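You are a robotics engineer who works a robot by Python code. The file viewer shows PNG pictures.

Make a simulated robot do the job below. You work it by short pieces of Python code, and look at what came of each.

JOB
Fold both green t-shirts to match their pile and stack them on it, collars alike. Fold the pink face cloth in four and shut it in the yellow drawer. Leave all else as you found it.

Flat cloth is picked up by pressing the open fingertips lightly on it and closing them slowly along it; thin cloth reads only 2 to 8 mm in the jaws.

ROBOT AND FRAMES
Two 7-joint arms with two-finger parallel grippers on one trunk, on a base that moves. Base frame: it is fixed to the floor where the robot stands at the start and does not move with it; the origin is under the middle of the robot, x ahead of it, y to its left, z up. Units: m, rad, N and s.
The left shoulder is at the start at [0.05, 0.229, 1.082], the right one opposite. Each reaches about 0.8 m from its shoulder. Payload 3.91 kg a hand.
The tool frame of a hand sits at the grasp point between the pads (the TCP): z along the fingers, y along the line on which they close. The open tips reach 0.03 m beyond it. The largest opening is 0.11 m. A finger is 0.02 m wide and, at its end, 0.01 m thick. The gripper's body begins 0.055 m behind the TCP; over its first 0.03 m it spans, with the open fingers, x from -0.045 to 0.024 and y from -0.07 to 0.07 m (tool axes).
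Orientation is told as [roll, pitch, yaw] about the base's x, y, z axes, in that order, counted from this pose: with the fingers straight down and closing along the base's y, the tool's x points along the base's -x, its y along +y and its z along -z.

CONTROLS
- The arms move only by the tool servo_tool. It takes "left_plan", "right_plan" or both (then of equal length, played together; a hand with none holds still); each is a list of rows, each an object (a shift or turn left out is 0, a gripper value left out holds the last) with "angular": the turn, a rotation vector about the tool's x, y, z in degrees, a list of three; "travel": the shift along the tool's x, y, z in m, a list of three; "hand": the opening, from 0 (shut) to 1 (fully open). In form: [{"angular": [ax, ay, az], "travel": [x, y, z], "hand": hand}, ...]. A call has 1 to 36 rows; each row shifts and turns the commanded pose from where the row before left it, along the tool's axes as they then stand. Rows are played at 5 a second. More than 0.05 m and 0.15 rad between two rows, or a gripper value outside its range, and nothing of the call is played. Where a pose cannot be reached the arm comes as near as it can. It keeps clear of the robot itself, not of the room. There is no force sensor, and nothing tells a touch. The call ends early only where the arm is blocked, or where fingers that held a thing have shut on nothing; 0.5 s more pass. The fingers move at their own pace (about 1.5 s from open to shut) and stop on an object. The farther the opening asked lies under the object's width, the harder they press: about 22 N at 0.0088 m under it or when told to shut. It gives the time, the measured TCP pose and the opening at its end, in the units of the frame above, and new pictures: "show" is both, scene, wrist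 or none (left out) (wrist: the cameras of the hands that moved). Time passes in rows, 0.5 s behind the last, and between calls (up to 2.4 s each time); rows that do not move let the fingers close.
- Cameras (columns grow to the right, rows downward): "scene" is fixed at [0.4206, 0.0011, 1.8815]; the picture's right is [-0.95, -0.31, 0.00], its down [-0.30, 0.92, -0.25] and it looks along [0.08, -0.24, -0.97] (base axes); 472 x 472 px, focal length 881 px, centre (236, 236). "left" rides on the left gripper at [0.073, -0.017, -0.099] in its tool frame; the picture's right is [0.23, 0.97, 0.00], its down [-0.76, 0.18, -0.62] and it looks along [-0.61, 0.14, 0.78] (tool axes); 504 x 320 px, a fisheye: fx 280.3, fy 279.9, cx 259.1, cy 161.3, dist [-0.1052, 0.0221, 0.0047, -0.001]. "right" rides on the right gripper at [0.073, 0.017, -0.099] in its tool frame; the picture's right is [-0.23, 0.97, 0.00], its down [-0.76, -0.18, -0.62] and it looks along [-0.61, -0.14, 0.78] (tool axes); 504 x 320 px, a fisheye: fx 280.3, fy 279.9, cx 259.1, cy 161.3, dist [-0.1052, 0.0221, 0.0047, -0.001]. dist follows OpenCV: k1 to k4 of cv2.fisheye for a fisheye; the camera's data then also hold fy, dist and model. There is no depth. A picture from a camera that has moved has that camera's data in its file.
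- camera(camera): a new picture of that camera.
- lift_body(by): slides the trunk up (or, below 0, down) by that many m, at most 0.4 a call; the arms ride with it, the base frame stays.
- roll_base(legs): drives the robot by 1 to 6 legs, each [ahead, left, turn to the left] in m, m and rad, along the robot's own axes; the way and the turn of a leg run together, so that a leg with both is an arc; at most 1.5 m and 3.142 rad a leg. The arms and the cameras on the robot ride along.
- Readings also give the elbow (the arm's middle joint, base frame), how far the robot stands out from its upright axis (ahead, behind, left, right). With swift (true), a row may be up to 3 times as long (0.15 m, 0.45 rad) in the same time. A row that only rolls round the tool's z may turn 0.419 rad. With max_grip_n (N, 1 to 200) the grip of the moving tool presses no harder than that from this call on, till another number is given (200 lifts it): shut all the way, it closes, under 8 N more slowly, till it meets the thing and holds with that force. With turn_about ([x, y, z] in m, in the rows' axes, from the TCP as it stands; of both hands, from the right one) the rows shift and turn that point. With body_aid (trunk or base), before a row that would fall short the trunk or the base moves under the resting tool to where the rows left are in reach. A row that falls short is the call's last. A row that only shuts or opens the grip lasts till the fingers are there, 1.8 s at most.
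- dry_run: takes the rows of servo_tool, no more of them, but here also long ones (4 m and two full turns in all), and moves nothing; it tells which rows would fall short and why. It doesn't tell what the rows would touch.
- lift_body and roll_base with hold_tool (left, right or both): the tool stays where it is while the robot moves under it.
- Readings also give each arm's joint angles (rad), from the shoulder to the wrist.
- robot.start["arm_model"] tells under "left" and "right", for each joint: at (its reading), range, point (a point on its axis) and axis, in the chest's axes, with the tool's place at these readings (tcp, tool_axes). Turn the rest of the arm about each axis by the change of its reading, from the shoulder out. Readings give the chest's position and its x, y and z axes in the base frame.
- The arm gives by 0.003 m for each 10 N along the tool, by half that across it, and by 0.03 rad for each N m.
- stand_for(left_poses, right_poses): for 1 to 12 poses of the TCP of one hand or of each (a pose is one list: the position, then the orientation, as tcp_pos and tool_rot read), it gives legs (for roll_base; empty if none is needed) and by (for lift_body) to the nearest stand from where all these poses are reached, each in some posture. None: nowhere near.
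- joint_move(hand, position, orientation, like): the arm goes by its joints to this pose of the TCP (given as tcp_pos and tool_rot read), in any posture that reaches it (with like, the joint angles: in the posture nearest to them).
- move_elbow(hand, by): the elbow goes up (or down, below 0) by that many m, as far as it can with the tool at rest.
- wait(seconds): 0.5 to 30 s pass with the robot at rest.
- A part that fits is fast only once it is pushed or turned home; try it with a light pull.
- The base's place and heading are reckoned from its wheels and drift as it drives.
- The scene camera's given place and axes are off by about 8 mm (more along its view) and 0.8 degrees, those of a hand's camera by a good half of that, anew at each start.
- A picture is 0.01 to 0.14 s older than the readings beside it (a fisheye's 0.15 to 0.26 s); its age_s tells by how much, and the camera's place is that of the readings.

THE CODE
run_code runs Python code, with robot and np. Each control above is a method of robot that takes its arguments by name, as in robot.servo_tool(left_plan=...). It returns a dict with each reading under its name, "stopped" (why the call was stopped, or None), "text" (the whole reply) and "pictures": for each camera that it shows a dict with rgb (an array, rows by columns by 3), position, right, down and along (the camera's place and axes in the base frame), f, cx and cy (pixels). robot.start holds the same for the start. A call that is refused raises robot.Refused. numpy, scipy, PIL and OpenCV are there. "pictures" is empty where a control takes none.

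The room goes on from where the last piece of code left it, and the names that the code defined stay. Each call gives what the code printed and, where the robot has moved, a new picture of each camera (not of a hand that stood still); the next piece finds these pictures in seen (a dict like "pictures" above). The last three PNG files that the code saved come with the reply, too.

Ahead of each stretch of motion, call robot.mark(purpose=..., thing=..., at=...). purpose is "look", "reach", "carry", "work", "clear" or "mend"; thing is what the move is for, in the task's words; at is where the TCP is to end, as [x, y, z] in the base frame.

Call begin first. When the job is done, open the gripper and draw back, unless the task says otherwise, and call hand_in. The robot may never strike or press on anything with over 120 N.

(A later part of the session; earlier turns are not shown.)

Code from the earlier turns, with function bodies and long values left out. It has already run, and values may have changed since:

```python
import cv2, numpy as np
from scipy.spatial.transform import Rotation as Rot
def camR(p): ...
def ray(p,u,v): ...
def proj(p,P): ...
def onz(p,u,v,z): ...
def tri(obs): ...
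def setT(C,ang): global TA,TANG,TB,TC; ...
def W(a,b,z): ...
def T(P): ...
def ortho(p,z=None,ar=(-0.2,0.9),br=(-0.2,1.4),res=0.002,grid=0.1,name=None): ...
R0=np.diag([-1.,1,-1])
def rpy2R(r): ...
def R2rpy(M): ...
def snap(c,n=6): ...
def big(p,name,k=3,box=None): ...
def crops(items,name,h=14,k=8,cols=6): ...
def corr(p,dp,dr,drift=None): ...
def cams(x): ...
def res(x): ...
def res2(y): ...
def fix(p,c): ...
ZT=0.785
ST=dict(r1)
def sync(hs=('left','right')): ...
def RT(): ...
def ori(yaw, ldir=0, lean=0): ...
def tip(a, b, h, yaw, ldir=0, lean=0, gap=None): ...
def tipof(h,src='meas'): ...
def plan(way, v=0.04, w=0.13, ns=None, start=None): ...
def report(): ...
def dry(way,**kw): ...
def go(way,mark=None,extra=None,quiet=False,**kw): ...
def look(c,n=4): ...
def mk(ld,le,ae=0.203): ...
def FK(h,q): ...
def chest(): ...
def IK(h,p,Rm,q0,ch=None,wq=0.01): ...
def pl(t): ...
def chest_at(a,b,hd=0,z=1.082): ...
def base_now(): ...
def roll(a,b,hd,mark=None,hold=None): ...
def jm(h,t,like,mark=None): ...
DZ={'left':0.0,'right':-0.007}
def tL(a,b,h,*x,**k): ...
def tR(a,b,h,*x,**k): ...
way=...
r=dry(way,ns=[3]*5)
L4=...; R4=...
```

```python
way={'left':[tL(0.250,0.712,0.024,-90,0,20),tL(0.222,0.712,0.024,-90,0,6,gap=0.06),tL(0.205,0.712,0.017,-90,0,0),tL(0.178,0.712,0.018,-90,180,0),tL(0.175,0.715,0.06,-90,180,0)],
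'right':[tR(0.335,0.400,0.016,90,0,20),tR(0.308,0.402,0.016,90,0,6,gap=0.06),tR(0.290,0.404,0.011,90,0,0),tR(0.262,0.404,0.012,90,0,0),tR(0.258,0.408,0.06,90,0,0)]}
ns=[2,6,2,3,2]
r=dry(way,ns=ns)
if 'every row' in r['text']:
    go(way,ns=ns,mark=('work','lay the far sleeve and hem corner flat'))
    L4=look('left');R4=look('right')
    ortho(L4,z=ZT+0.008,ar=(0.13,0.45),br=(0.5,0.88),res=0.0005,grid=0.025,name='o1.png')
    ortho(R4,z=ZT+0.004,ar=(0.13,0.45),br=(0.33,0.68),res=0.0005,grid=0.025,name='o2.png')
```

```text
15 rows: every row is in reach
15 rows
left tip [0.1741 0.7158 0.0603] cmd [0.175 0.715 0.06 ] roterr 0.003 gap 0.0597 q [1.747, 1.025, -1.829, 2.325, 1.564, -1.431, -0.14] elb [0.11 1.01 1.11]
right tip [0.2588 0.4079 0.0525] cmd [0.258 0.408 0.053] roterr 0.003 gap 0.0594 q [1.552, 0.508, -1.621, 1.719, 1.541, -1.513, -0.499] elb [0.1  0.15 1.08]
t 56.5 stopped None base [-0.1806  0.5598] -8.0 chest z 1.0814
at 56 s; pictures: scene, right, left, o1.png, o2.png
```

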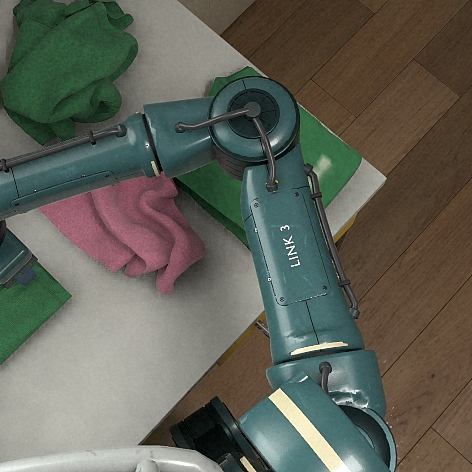

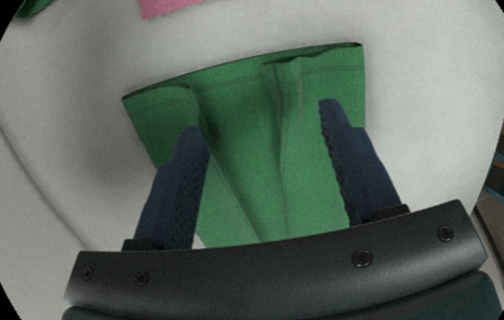

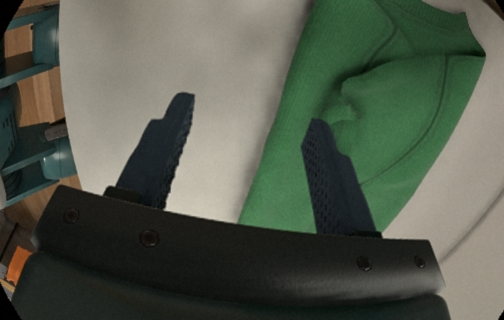

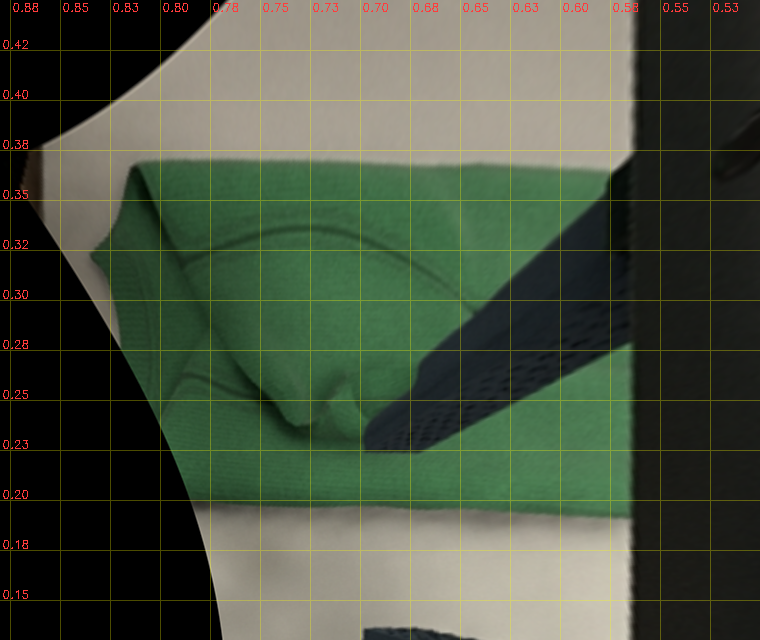

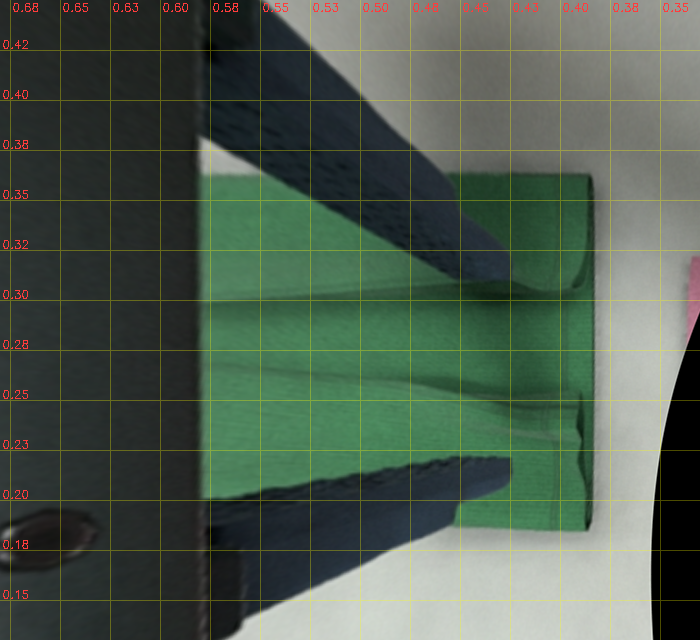

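```python
way={'left':[tL(0.30,0.60,0.07,-45,0,4),tL(0.338,0.41,0.04,0,0,8,gap=0.038)],'right':[tR(0.215,0.41,0.06,45,0,18),tR(0.21,0.41,0.04,0,0,32,gap=0.038)]}
r=dry(way)
way2={h:way[h]+[f(a,0.4075,0,0,0,le),f(a+0.003,0.60,0.13,0,0,le),f(a+0.008,0.777,0.02,0,0,le)] for h,f,a,le in (('left',tL,0.338,8),('right',tR,0.21,32))}
r2=dry(way2,v=0.049,w=0.149)
if 'every row' in r['text'] and 'every row' in r2['text']:
    go(way,mark=('reach','hem corners of the green t-shirt'))
    L4=look('left');R4=look('right')
    ortho(L4,z=ZT+0.006,ar=(0.15,0.45),br=(0.3,0.6),res=0.0005,grid=0.025,name='o1.png')
    ortho(R4,z=ZT+0.004,ar=(0.13,0.43),br=(0.3,0.6),res=0.0005,grid=0.025,name='o2.png')
```

```text
14 rows: every row is in reach
26 rows: right hand would fall short: row 25, 26 (row 25: joint 2 at its end (1 is at the shoulder); short by 0.026 m and 0.0 rad; no clear posture reaches the last pose from here; it does with the base 0.071 m ahead and 0.071 to the left; with body_aid the robot looks for a place from which the rows are in reach)
at 56 s; pictures: scene
```

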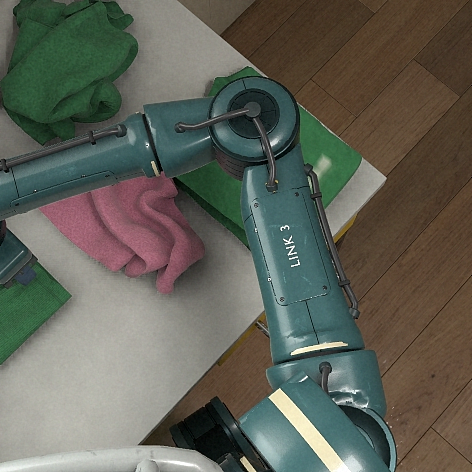

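```python
for ld,le,yw in [(15,33,0),(25,34,0),(35,36,0),(30,30,0)]:
    way2={'left':way['left']+[tL(0.338,0.4075,0,0,0,8),tL(0.341,0.6,0.13,0,0,8),tL(0.346,0.782,0.02,0,0,4)],'right':way['right']+[tR(0.21,0.4075,0,0,0,32),tR(0.214,0.6,0.13,0,0,32),tR(0.22,0.782,0.02,yw,ld,le)]}
    print(ld,le,end=' ');dry(way2,v=0.049,w=0.149)
```

```text
15 33 26 rows: right hand would fall short: row 26 (row 26: joint 2 at its end (1 is at the shoulder); short by 0.037 m and 0.017 rad; no clear posture reaches the last pose from here; it does with the base 0.071 m ahead and 0.071 to the left; with body_aid the robot looks for a place from which the rows are in reach)
25 34 26 rows: every row is in reach
35 36 26 rows: every row is in reach
30 30 26 rows: every row is in reach
at 56 s; pictures: scene
```

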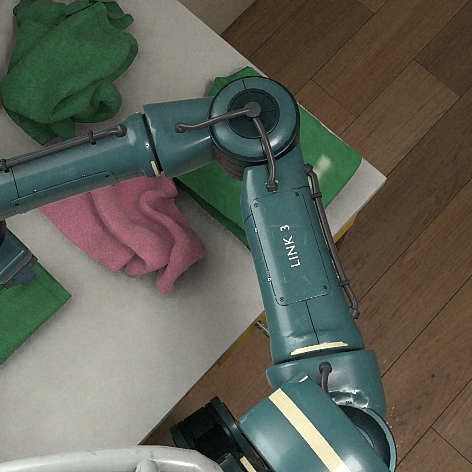

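```python
go(way,mark=('reach','hem corners of the green t-shirt'))
L4=look('left');R4=look('right')
ortho(L4,z=ZT+0.006,ar=(0.15,0.45),br=(0.3,0.6),res=0.0005,grid=0.025,name='o1.png')
ortho(R4,z=ZT+0.004,ar=(0.13,0.43),br=(0.3,0.6),res=0.0005,grid=0.025,name='o2.png')
```

```text
14 rows
left tip [0.3368 0.4105 0.0408] cmd [0.338 0.41  0.04 ] roterr 0.009 gap 0.0375 q [1.593, -0.096, -1.752, 1.037, 1.555, -1.389, 1.29] elb [0.2  0.69 1.08]
right tip [0.2105 0.4096 0.033 ] cmd [0.21  0.41  0.033] roterr 0.007 gap 0.0375 q [1.299, 0.693, -1.614, 2.325, 0.705, -1.517, 1.515] elb [0.05 0.11 1.01]
t 59.8 stopped None base [-0.1806  0.5598] -8.0 chest z 1.0823
at 60 s; pictures: scene, right, left, o1.png, o2.png
```

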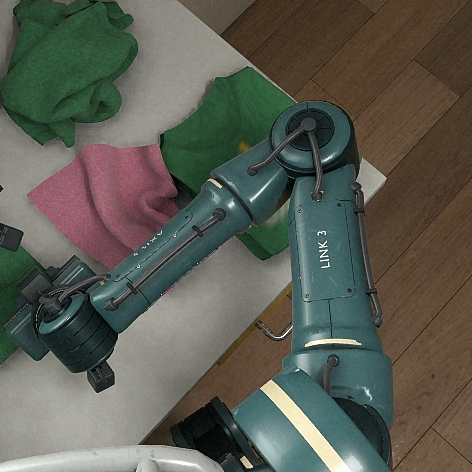

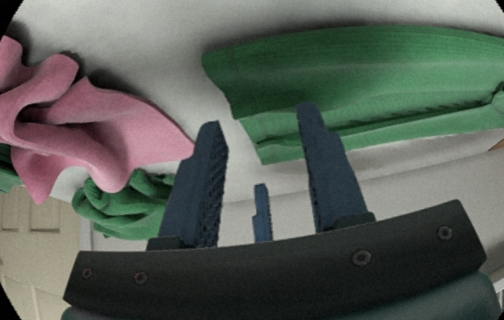

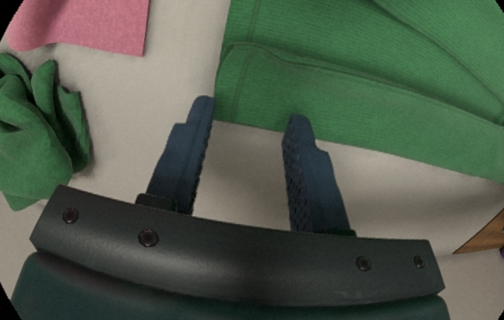

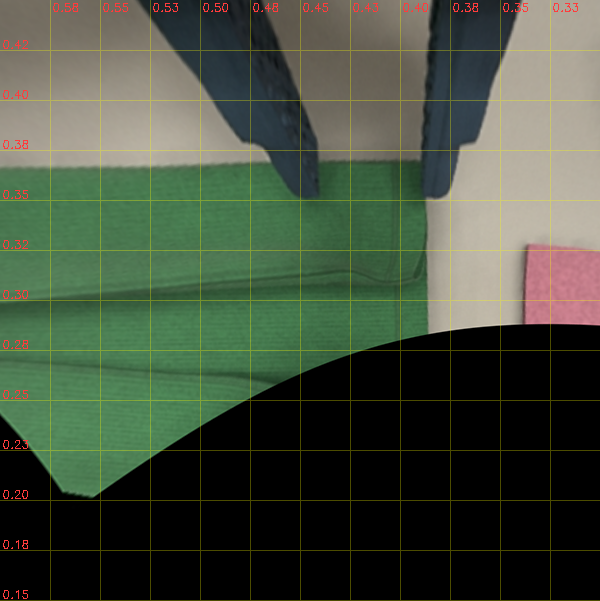

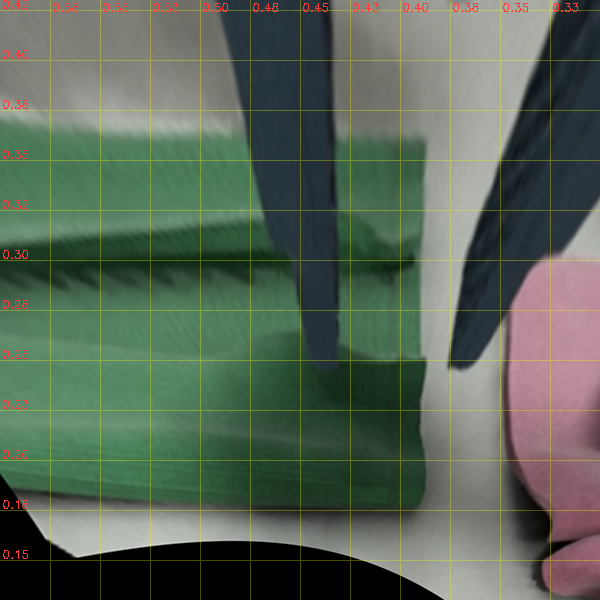

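```python
def pinch(spec,ns=(2,3,1,7,1),mark=None,**kw):
    # spec: hand -> (a,b,h,yaw,ldir,lean,da,db)
    way={}
    for h,(a,b,hh,yw,ld,le,da,db) in spec.items():
        f=tL if h=='left' else tR
        way[h]=[f(a,b,hh+0.014,yw,ld,le),f(a,b,hh,yw,ld,le),(None,None,None),f(a+da,b+db,hh,yw,ld,le,gap=0),(None,None,0)]
    return go(way,ns=list(ns),mark=mark,**kw)
pinch({'left':(0.345,0.412,-0.001,0,0,8,0,0.013),'right':(0.205,0.413,0.001,0,0,32,0,0.013)})
L4=look('left');R4=look('right');big(L4,'o1.png',2);big(R4,'o2.png',2)
```

```text
14 rows
left tip [0.3437 0.4238 0.0034] cmd [ 0.345  0.425 -0.001] roterr 0.003 gap 0.007 q [1.541, -0.066, -1.801, 1.044, 1.527, -1.314, 1.276] elb [0.2  0.7  1.07]
right tip [ 0.2067  0.4255 -0.0003] cmd [ 0.205  0.426 -0.006] roterr 0.019 gap 0.0073 q [1.234, 0.621, -1.682, 2.278, 0.588, -1.518, 1.569] elb [0.06 0.13 0.99]
t 68.1 stopped None base [-0.1806  0.5598] -8.0 chest z 1.0813
at 68 s; pictures: scene, right, left, o1.png, o2.png
```

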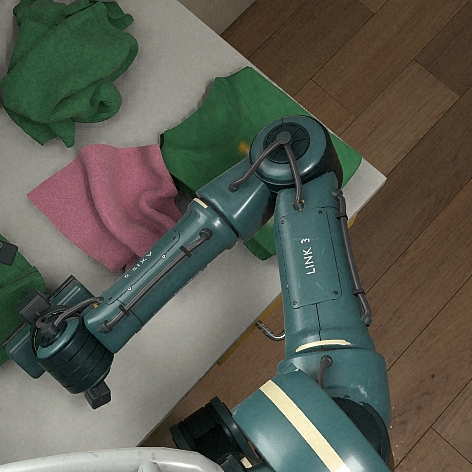

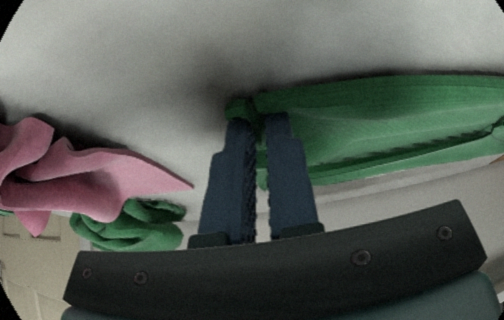

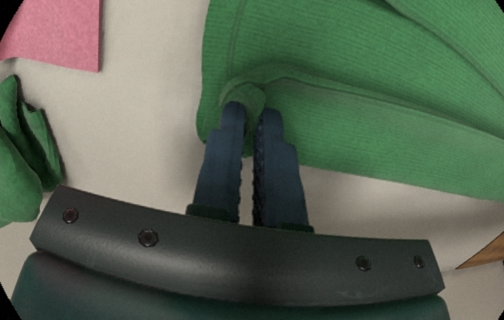

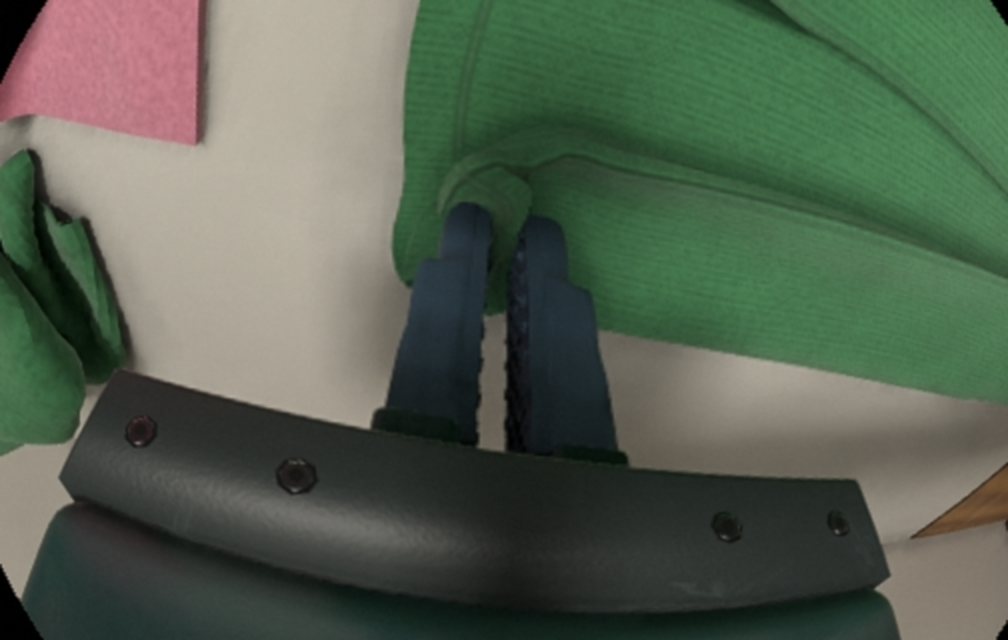

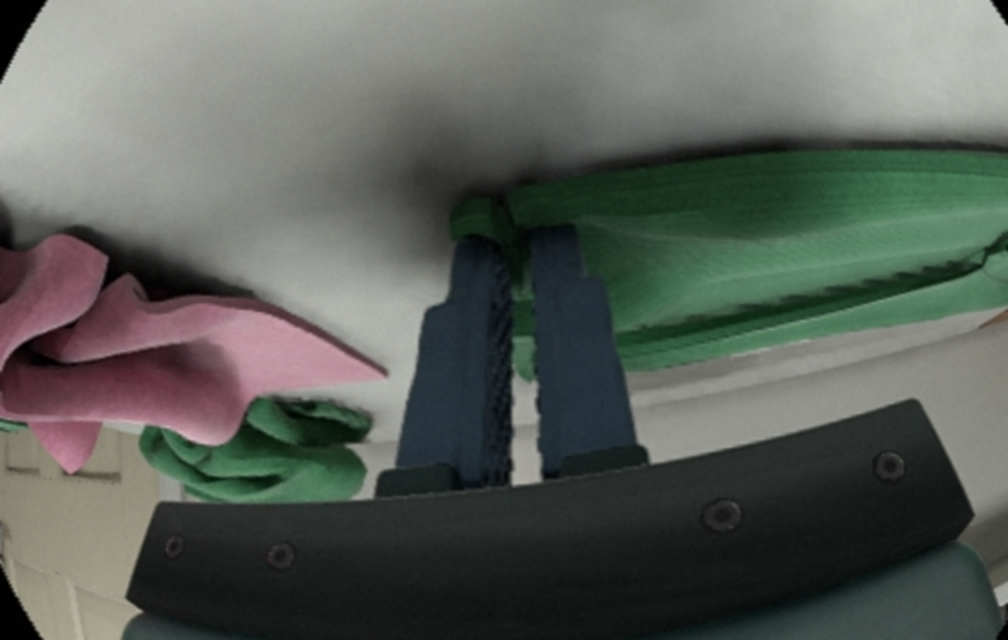

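```python
way={'left':[tL(0.345,0.44,0.05,0,0,8),tL(0.345,0.50,0.11,0,0,8),tL(0.346,0.60,0.145,0,0,8)],'right':[tR(0.206,0.44,0.052,0,0,32),tR(0.208,0.50,0.112,0,0,32),tR(0.212,0.60,0.147,0,5,32)]}
go(way,ns=[3,3,4],mark=('work','fold the green t-shirt in half'))
L4=look('left');R4=look('right');big(L4,'o1.png',2);big(R4,'o2.png',2)
```

```text
10 rows
left tip [0.3448 0.6007 0.1459] cmd [0.346 0.6   0.145] roterr 0.006 gap 0.003 q [1.82, 0.511, -1.702, 1.597, 1.658, -1.513, 1.213] elb [0.19 0.87 1.15]
right tip [0.2118 0.5996 0.1399] cmd [0.212 0.6   0.14 ] roterr 0.008 gap 0.0024 q [1.541, 0.021, -1.454, 1.977, 1.021, -1.754, 1.724] elb [0.15 0.29 1.08]
t 70.7 stopped None base [-0.1807  0.5598] -8.0 chest z 1.0815
at 71 s; pictures: scene, right, left, o1.png, o2.png
```

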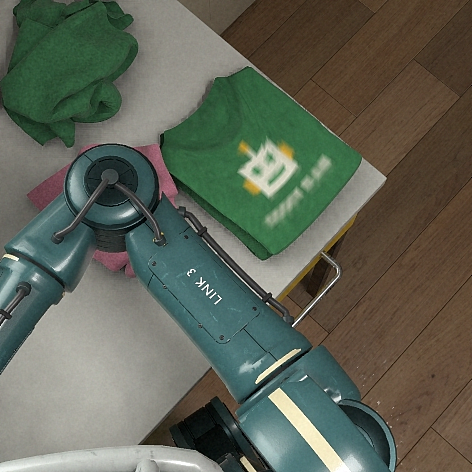

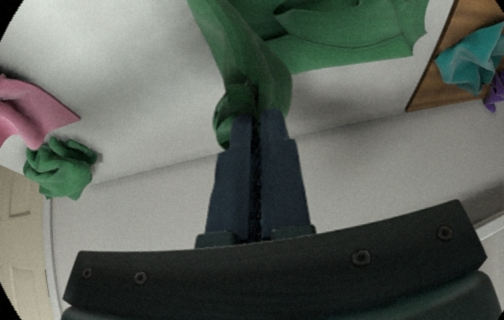

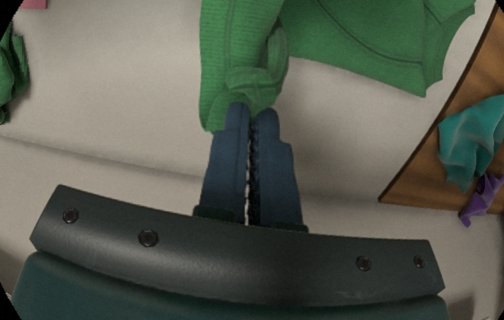

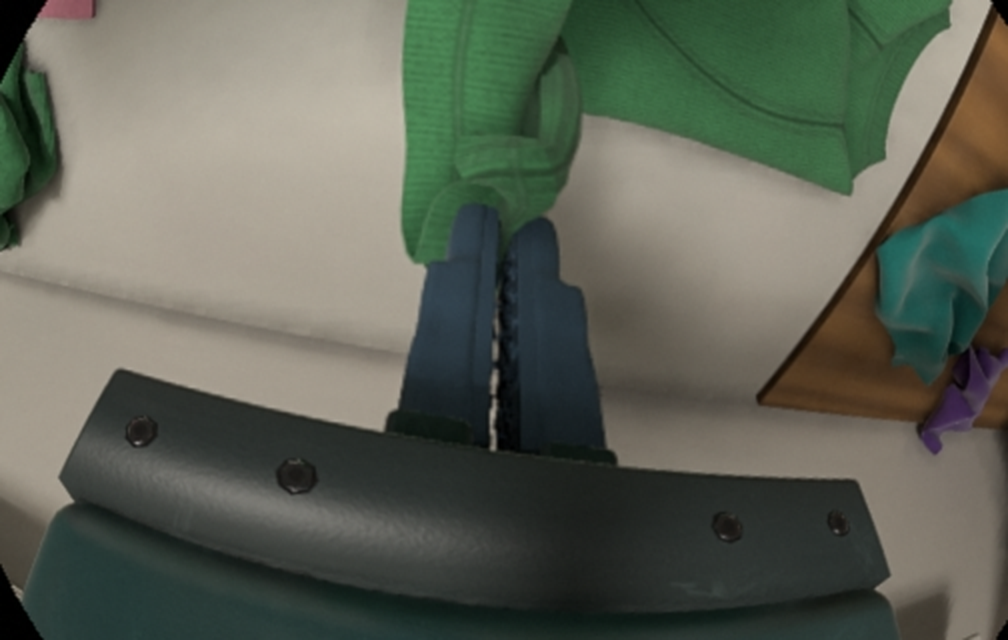

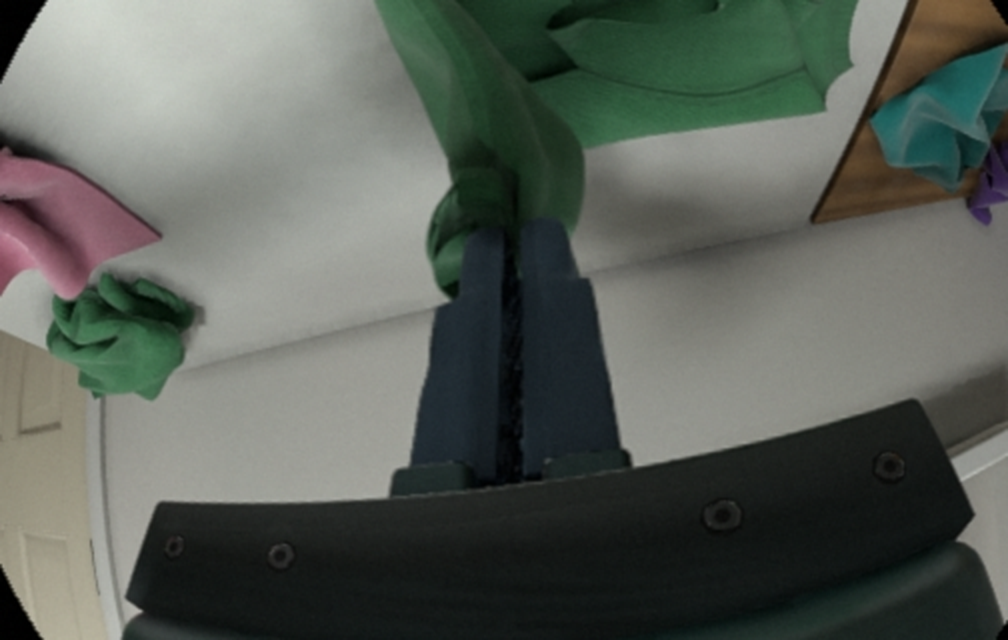

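```python
way={'left':[tL(0.348,0.69,0.118,0,-30,8),tL(0.349,0.752,0.07,0,-60,10),tL(0.350,0.780,0.032,0,-75,14)],'right':[tR(0.214,0.69,0.12,0,15,33),tR(0.216,0.752,0.072,0,24,34),tR(0.217,0.780,0.034,0,28,34)]}
r=dry(way,ns=[4,3,3])
if 'every row' in r['text']:
    go(way,ns=[4,3,3])
    L4=look('left');R4=look('right');big(L4,'o1.png',2);big(R4,'o2.png',2)
    ortho(L4,z=ZT+0.015,ar=(0.13,0.45),br=(0.5,0.9),res=0.0005,grid=0.025,name='o3.png')
```

```text
10 rows: every row is in reach
10 rows
left tip [0.3488 0.7803 0.0326] cmd [0.35  0.78  0.032] roterr 0.003 gap 0.003 q [1.567, 1.077, -1.723, 1.674, 1.691, -1.213, 0.709] elb [0.1  1.02 1.08]
right tip [0.2178 0.7801 0.026 ] cmd [0.217 0.78  0.027] roterr 0.005 gap 0.0024 q [1.302, -0.389, -1.662, 1.422, 0.757, -1.347, 1.752] elb [0.12 0.42 1.  ]
t 73.6 stopped None base [-0.1806  0.5598] -8.0 chest z 1.0811
at 74 s; pictures: scene, right, left, o1.png, o2.png, o3.png
```

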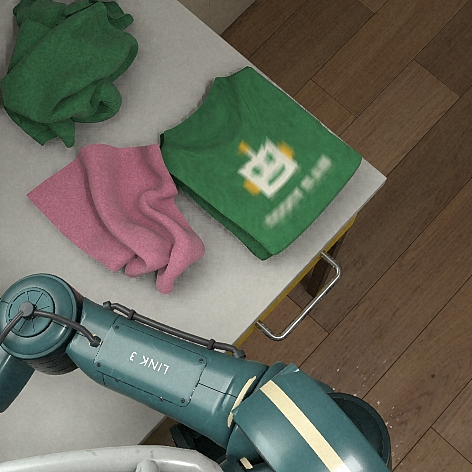

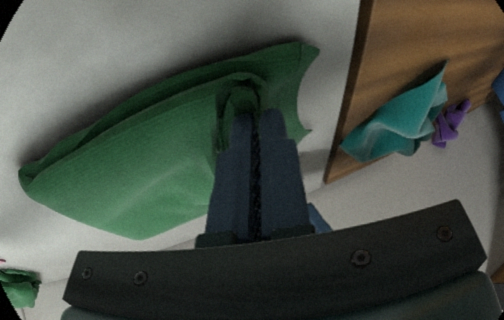

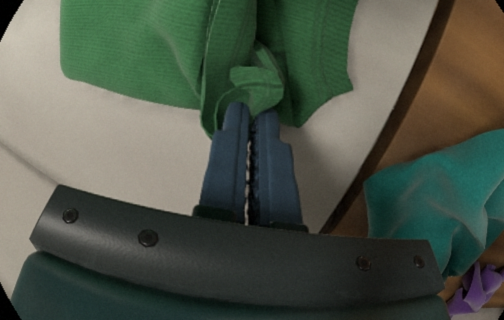

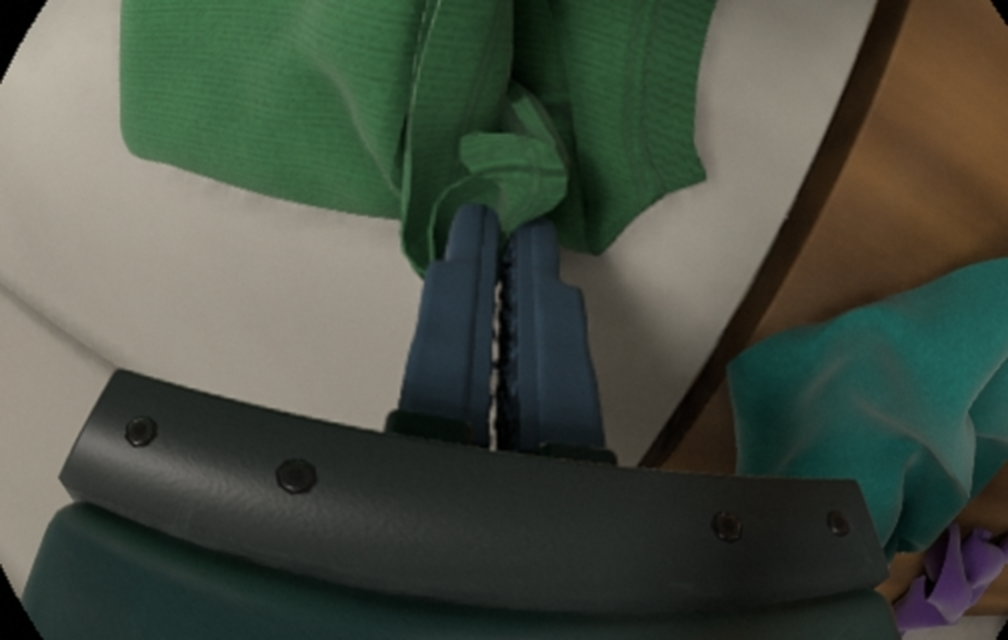

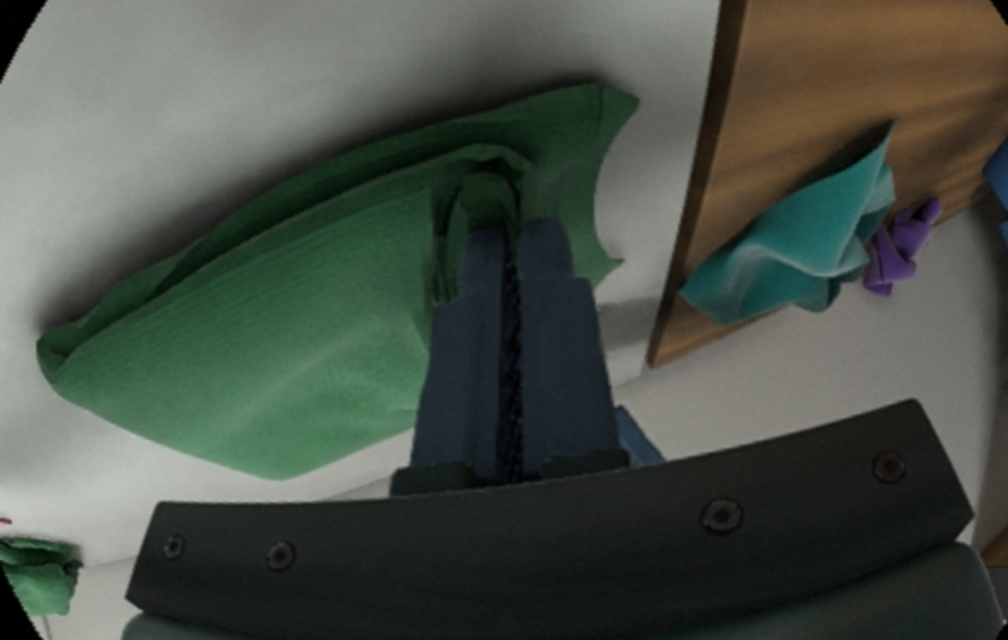

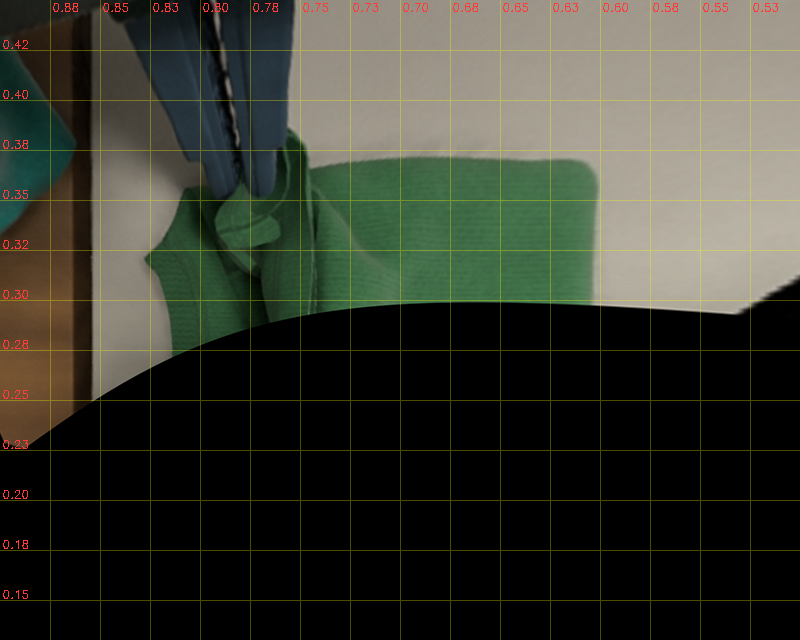

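```python
way={'left':[tL(0.350,0.806,0.030,0,-70,8,gap=0.055),tL(0.350,0.815,0.075,0,-30,6)],'right':[tR(0.217,0.806,0.034,0,38,37,gap=0.055),tR(0.222,0.808,0.08,0,38,36)]}
r=dry(way,ns=[6,2])
if 'every row' in r['text']:
    go(way,ns=[6,2],mark=('clear','hem of the green t-shirt'))
    L4=look('left');R4=look('right');big(L4,'o1.png',2);big(R4,'o2.png',2)
    ortho(R4,z=ZT+0.015,ar=(0.13,0.45),br=(0.5,0.9),res=0.0005,grid=0.025,name='o3.png')
```

```text
8 rows: every row is in reach
8 rows
left tip [0.3486 0.8154 0.0757] cmd [0.35  0.815 0.075] roterr 0.007 gap 0.0551 q [1.707, 1.091, -1.754, 1.717, 1.604, -1.396, 0.768] elb [0.1  1.02 1.1 ]
right tip [0.2225 0.8084 0.0718] cmd [0.222 0.808 0.073] roterr 0.008 gap 0.0548 q [1.346, -0.41, -1.56, 1.395, 0.806, -1.295, 1.71] elb [0.12 0.43 1.02]
t 76.1 stopped None base [-0.1806  0.5598] -8.0 chest z 1.0814
at 76 s; pictures: scene, right, left, o1.png, o2.png, o3.png
```

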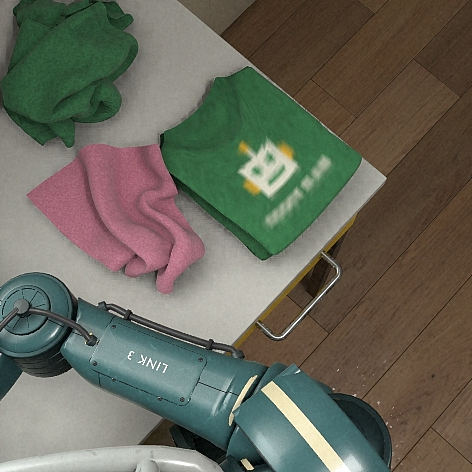

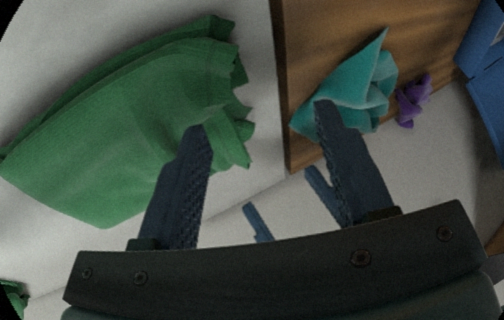

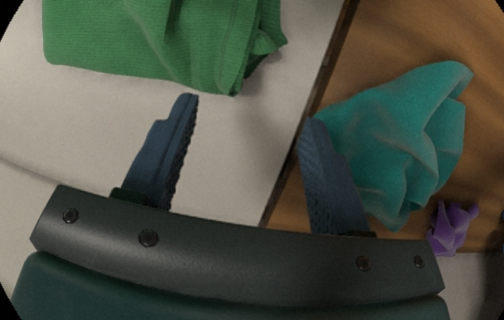

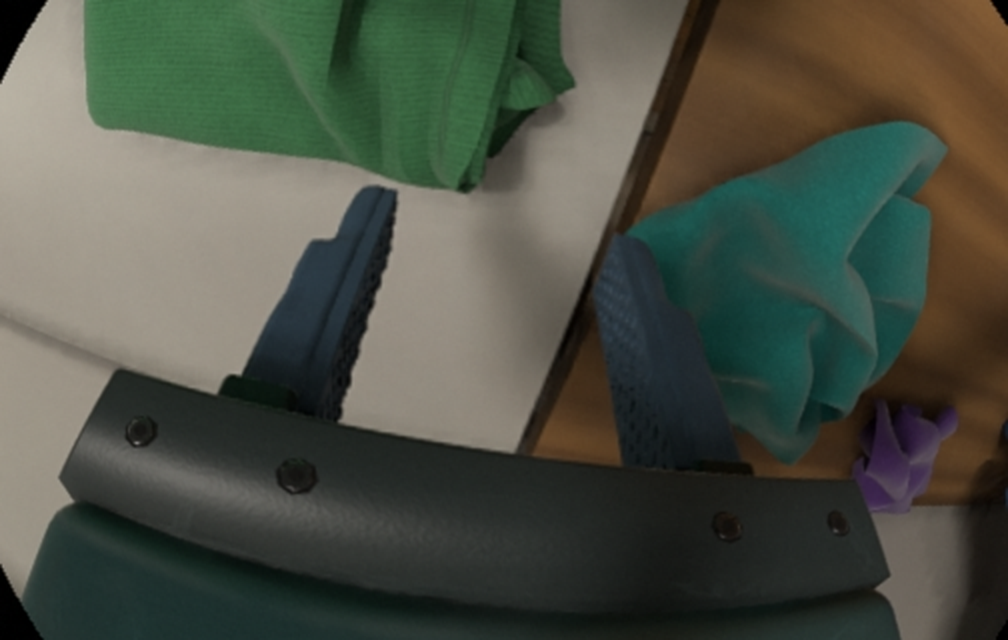

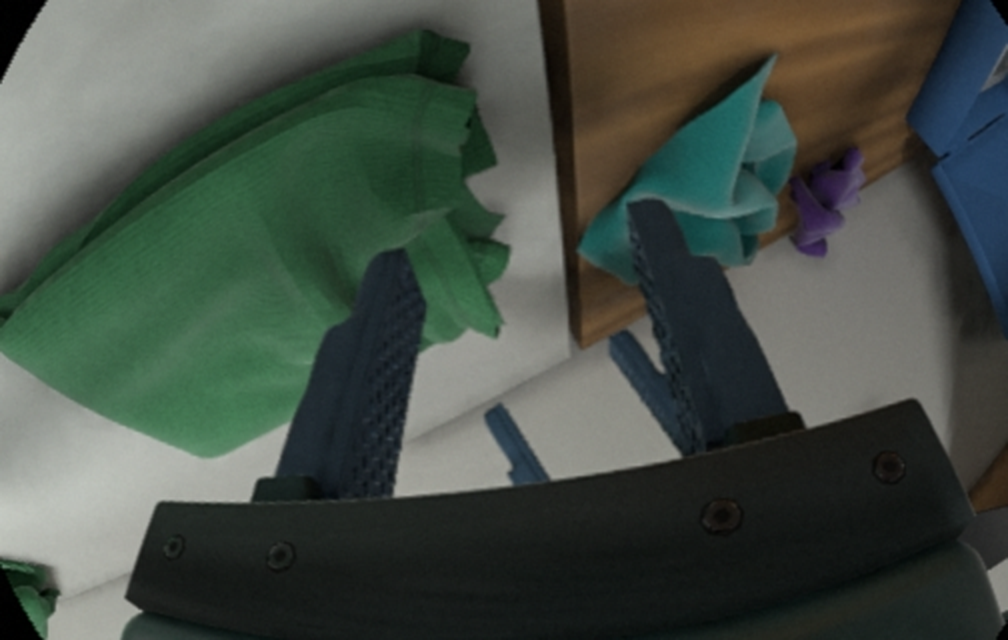

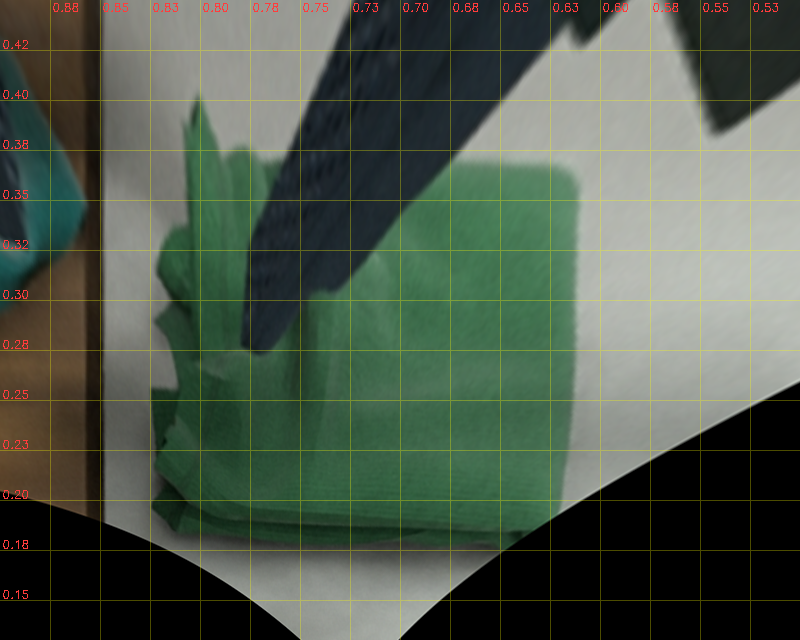

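```python
def ori2(yaw,fwd,side,psi=0):
    # lean fwd (toward +a) about the b axis, then side (toward +b) about the a axis; all turned by psi about z
    r=lambda v:Rot.from_rotvec(np.radians(v)).as_matrix()
    return RT()@r([0,0,psi])@r([side,0,0])@r([0,-fwd,0])@r([0,0,yaw])@R0
def t2(h,a,b,hh,Rm,gap=None): return (W(a,b,ZT+hh+DZ[h])-0.03*Rm[:,2],Rm,None if gap is None else gap/0.11)
print(RT().T@ori2(0,30,12)[:,2])
qL=np.array(ST['left_joint angles']);qR=np.array(ST['right_joint angles'])
def chain(h,q,poses):
    for t,ch in poses:
        q,e1,e2=IK(h,t[0],t[1],q,ch);print(h,q.round(2),round(e1,4),round(e2,3))
for base in [(-0.36,0.16,0),(-0.33,0.22,-10)]:
  ch=chest_at(*base);print(base)
  chain('left',qL,[(t2('left',0.35,0.62,0,ori2(0,8,12)),None),(t2('left',0.25,0.72,0.28,ori2(0,8,0,90)),None),(t2('left',0.25,0.17,0.26,ori2(0,8,-10,90)),ch),(t2('left',0.04,0.17,0.06,ori2(0,8,-35,90)),ch)])
  chain('right',qR,[(t2('right',0.21,0.62,0,ori2(0,32,12)),None),(t2('right',0.25,0.58,0.28,ori2(0,32,0,90)),None),(t2('right',0.25,0.035,0.26,ori2(0,32,-10,90)),ch),(t2('right',0.04,0.035,0.06,ori2(0,32,-35,90)),ch)])
```

```text
[ 0.5     0.1801 -0.8471]
(-0.36, 0.16, 0)
left [ 1.58  0.41 -1.85  1.51  1.39 -1.46  1.27] 0.0 0.0
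left [ 2.23  0.77 -1.76  1.8   2.03 -1.87  2.72] 0.0 0.0
left [ 1.96 -0.23 -1.87  0.41  1.85 -1.71  2.18] 0.0001 0.0
left [ 2.64 -0.4  -2.55  2.01  2.32 -0.39  3.  ] 0.0258 0.255
right [ 1.29  0.06 -1.76  1.93  0.65 -1.43  1.9 ] 0.0 0.0
right [ 1.46  0.15 -0.88  1.55  1.63 -1.71 -0.32] 0.0 0.0
right [ 1.49  0.43 -0.85  1.06  1.54 -1.69 -1.  ] 0.0 0.0
right [ 0.6   1.12 -0.9   2.39  0.89 -0.91 -0.56] 0.0 0.0
(-0.33, 0.22, -10)
left [ 1.58  0.41 -1.85  1.51  1.39 -1.46  1.27] 0.0 0.0
left [ 2.23  0.77 -1.76  1.8   2.03 -1.87  2.72] 0.0 0.0
left [ 2.03  0.03 -1.83  0.87  1.85 -1.71  2.54] 0.0 0.0
left [ 2.7  -0.4  -2.52  2.06  2.5  -0.42  3.  ] 0.0329 0.307
right [ 1.29  0.06 -1.76  1.93  0.65 -1.43  1.9 ] 0.0 0.0
right [ 1.46  0.15 -0.88  1.55  1.63 -1.71 -0.32] 0.0 0.0
right [ 1.53  0.32 -0.86  0.96  1.57 -1.72 -1.14] 0.0 0.0
right [ 0.68  1.14 -0.95  2.33  1.12 -0.84 -0.84] 0.0 0.0
at 76 s; pictures: none, as the robot has not moved
```

```python
ch=chest_at(-0.36,0.16,0)
chain('left',qL+[0,0,0,0,0,0,-3],[(t2('left',0.35,0.62,0,ori2(-180,-12,12)),None),(t2('left',0.3,0.55,0.30,ori2(-180,-12,0,90)),None),(t2('left',0.25,0.17,0.26,ori2(-180,-12,-10,90)),ch),(t2('left',0.04,0.17,0.06,ori2(-180,-12,-35,90)),ch)])
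way={'left':[t2('left',0.355,0.72,0.085,ori2(-90,0,3)),t2('left',0.345,0.615,0.055,ori2(-180,-12,12),gap=0.045)],
'right':[t2('right',0.205,0.71,0.085,ori2(0,26,14)),t2('right',0.208,0.628,0.055,ori2(0,12,12),gap=0.045)]}
r=dry(way,w=0.148)
if 'every row' in r['text']:
    go(way,w=0.148,mark=('reach','fold of the folded green t-shirt'))
    L4=look('left');R4=look('right')
    ortho(L4,z=ZT+0.012,ar=(0.13,0.45),br=(0.5,0.9),res=0.0005,grid=0.025,name='o1.png')
    ortho(R4,z=ZT+0.012,ar=(0.13,0.45),br=(0.5,0.9),res=0.0005,grid=0.025,name='o2.png')
```

```text
left [ 1.53  0.28 -1.8   1.1   1.7  -1.63 -2.16] 0.0 0.0
left [ 2.12  0.43 -1.67  1.42  2.13 -1.58 -0.41] 0.0 0.0
left [ 1.96  0.08 -1.74  0.8   1.99 -1.48 -0.87] 0.0 0.0
left [ 1.51  0.45 -1.76  2.28  0.75 -1.42  0.29] 0.0 0.0
22 rows: every row is in reach
22 rows
left tip [0.3435 0.6146 0.0549] cmd [0.345 0.615 0.055] roterr 0.005 gap 0.0459 q [1.6, 0.302, -1.735, 1.169, 1.723, -1.728, -2.121] elb [0.21 0.81 1.09]
right tip [0.2094 0.6281 0.0472] cmd [0.208 0.628 0.048] roterr 0.007 gap 0.0459 q [1.311, 0.058, -1.461, 1.778, 1.122, -1.497, 1.562] elb [0.14 0.29 1.01]
t 81.1 stopped None base [-0.1807  0.5599] -8.0 chest z 1.0822
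at 81 s; pictures: scene, right, left, o1.png, o2.png
```

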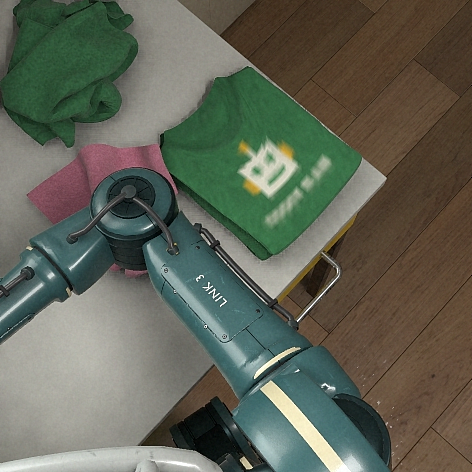

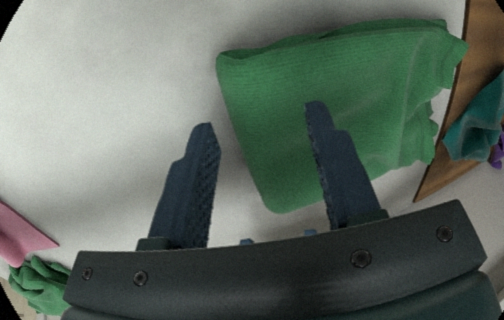

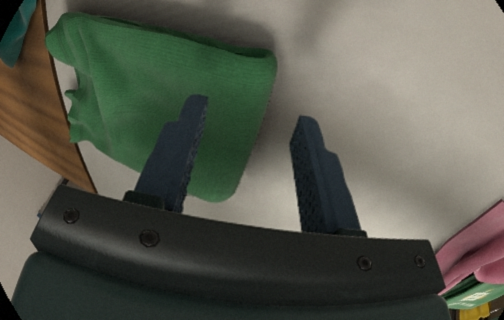

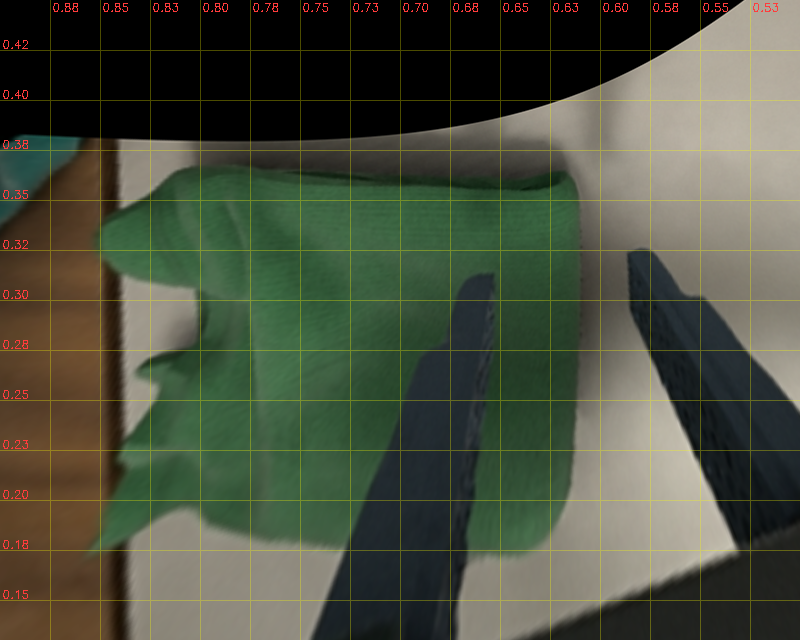

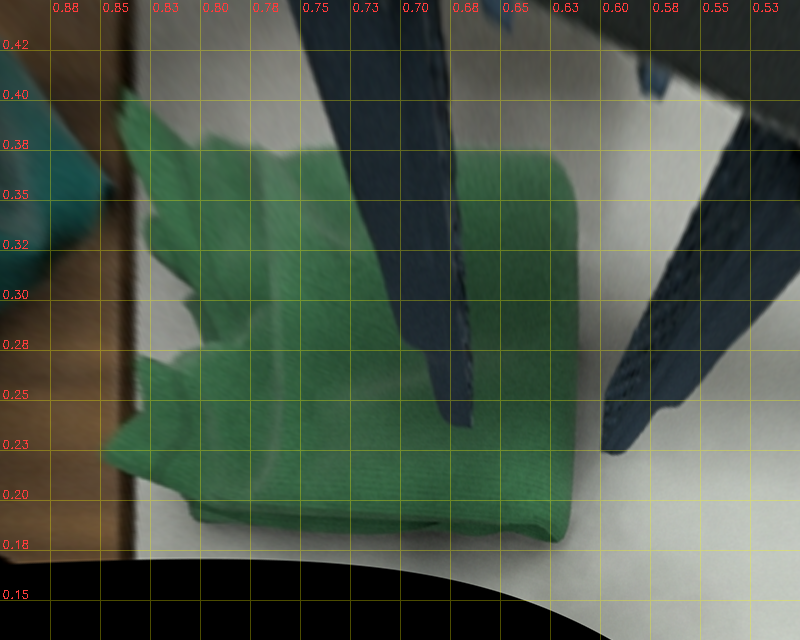

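```python
RL=ori2(-180,-12,12);RR=ori2(0,12,12)
way={'left':[t2('left',0.343,0.620,0.02,RL),t2('left',0.343,0.620,0.005,RL),t2('left',0.343,0.632,0.002,RL,gap=0),(None,None,0)],
'right':[t2('right',0.207,0.624,0.02,RR),t2('right',0.207,0.624,0.007,RR),t2('right',0.207,0.636,0.004,RR,gap=0),(None,None,0)]}
go(way,ns=[2,3,8,1])
L4=look('left');R4=look('right');big(L4,'o1.png',2);big(R4,'o2.png',2)
```

```text
14 rows
left tip [0.3417 0.6297 0.0065] cmd [0.343 0.632 0.002] roterr 0.006 gap 0.0076 q [1.513, 0.34, -1.749, 1.189, 1.656, -1.653, -2.133] elb [0.21 0.82 1.06]
right tip [ 0.2091  0.6356 -0.0003] cmd [ 0.207  0.636 -0.003] roterr 0.012 gap 0.0078 q [1.244, 0.04, -1.548, 1.726, 1.037, -1.41, 1.564] elb [0.13 0.29 0.98]
t 84.9 stopped None base [-0.1806  0.5598] -8.0 chest z 1.082
at 85 s; pictures: scene, right, left, o1.png, o2.png
```

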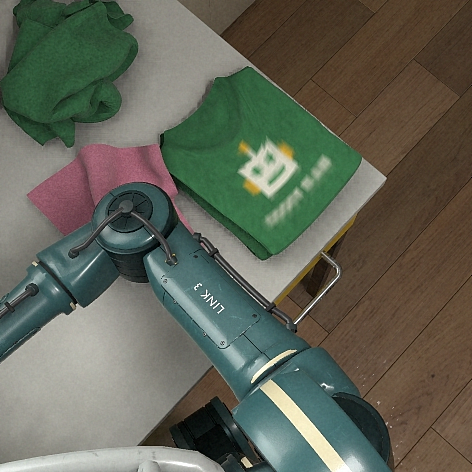

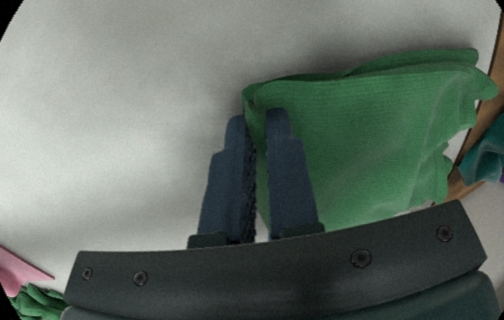

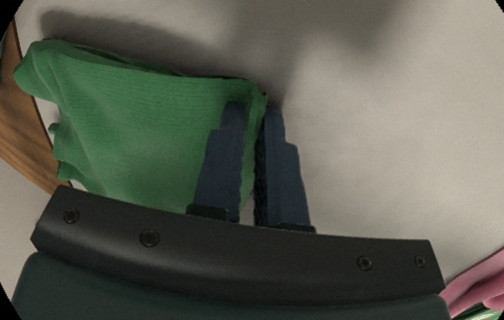

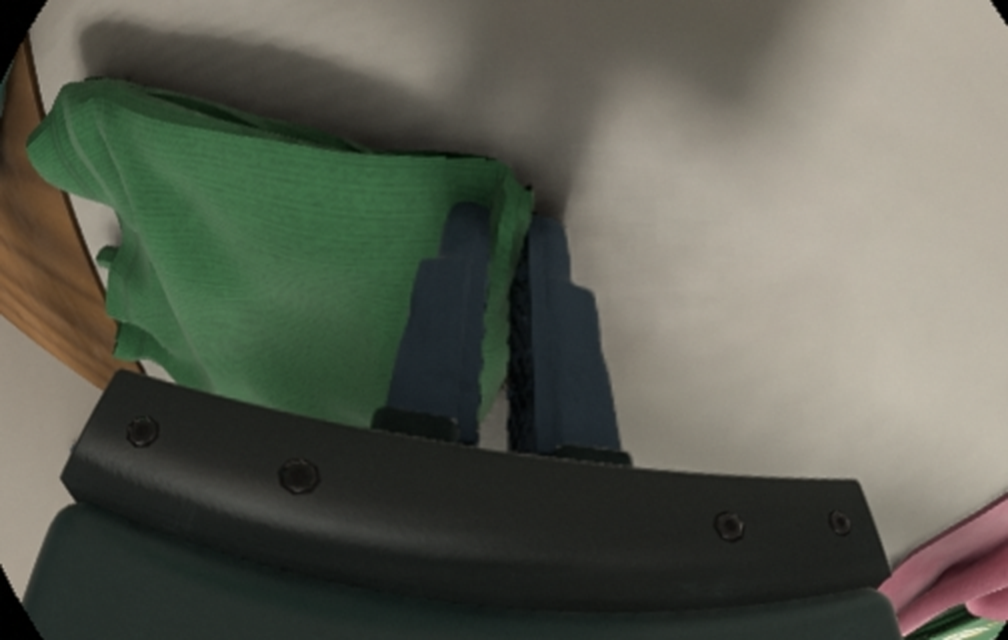

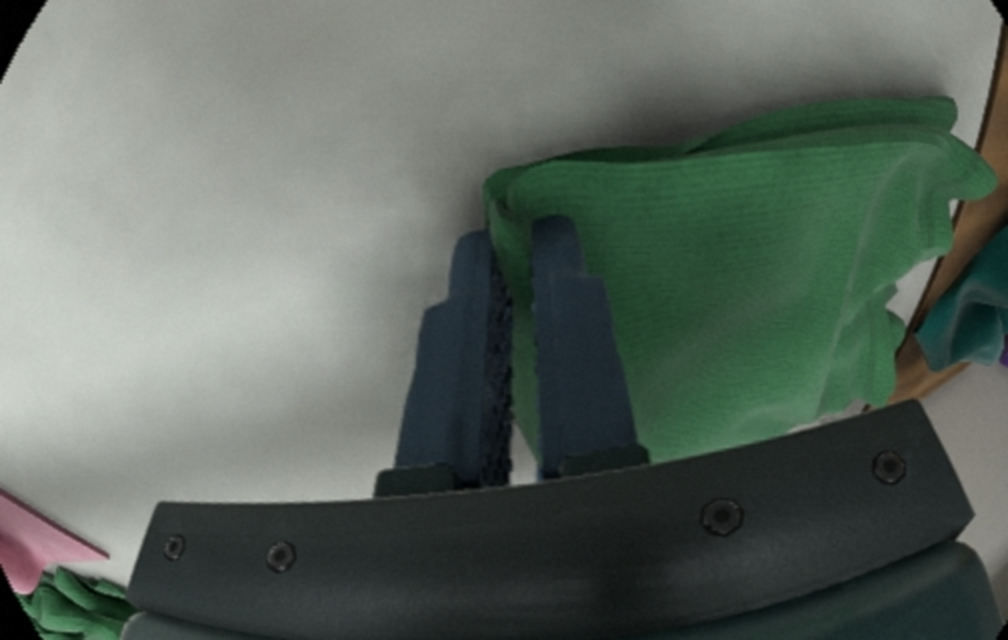

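```python
def pair(ca,cb,hh,psi,side,s=0.067,gap=None,v=12):
    u=np.array([np.cos(np.radians(psi)),np.sin(np.radians(psi))])
    return {'left':t2('left',ca+s*u[0],cb+s*u[1],hh,ori2(-180,-v,side,psi),gap),'right':t2('right',ca-s*u[0],cb-s*u[1],hh,ori2(0,v,side,psi),gap)}
def seq(*ps): return {h:[p[h] for p in ps] for h in ps[0]}
way=seq(pair(0.275,0.645,0.06,-1,10),pair(0.275,0.675,0.17,0,5),pair(0.275,0.66,0.275,10,0),pair(0.29,0.56,0.305,50,0),pair(0.30,0.47,0.305,82,0))
ns=[3,4,4,6,6]
r=dry(way,ns=ns)
if 'every row' in r['text']:
    go(way,ns=ns,mark=('carry','folded green t-shirt'))
    L4=look('left');R4=look('right');big(L4,'o1.png',2);big(R4,'o2.png',2)
```

```text
23 rows: every row is in reach
23 rows
left tip [0.3081 0.5362 0.3051] cmd [0.3093 0.5363 0.305 ] roterr 0.002 gap 0.007 q [2.203, 0.349, -1.824, 1.307, 2.269, -1.539, -0.639] elb [0.16 0.83 1.25]
right tip [0.291  0.4046 0.2981] cmd [0.2907 0.4037 0.298 ] roterr 0.009 gap 0.007 q [1.864, 0.456, -1.304, 1.374, 1.881, -1.829, -0.541] elb [0.09 0.17 1.17]
t 90.1 stopped None base [-0.1807  0.5599] -8.0 chest z 1.0811
at 90 s; pictures: scene, right, left, o1.png, o2.png
```

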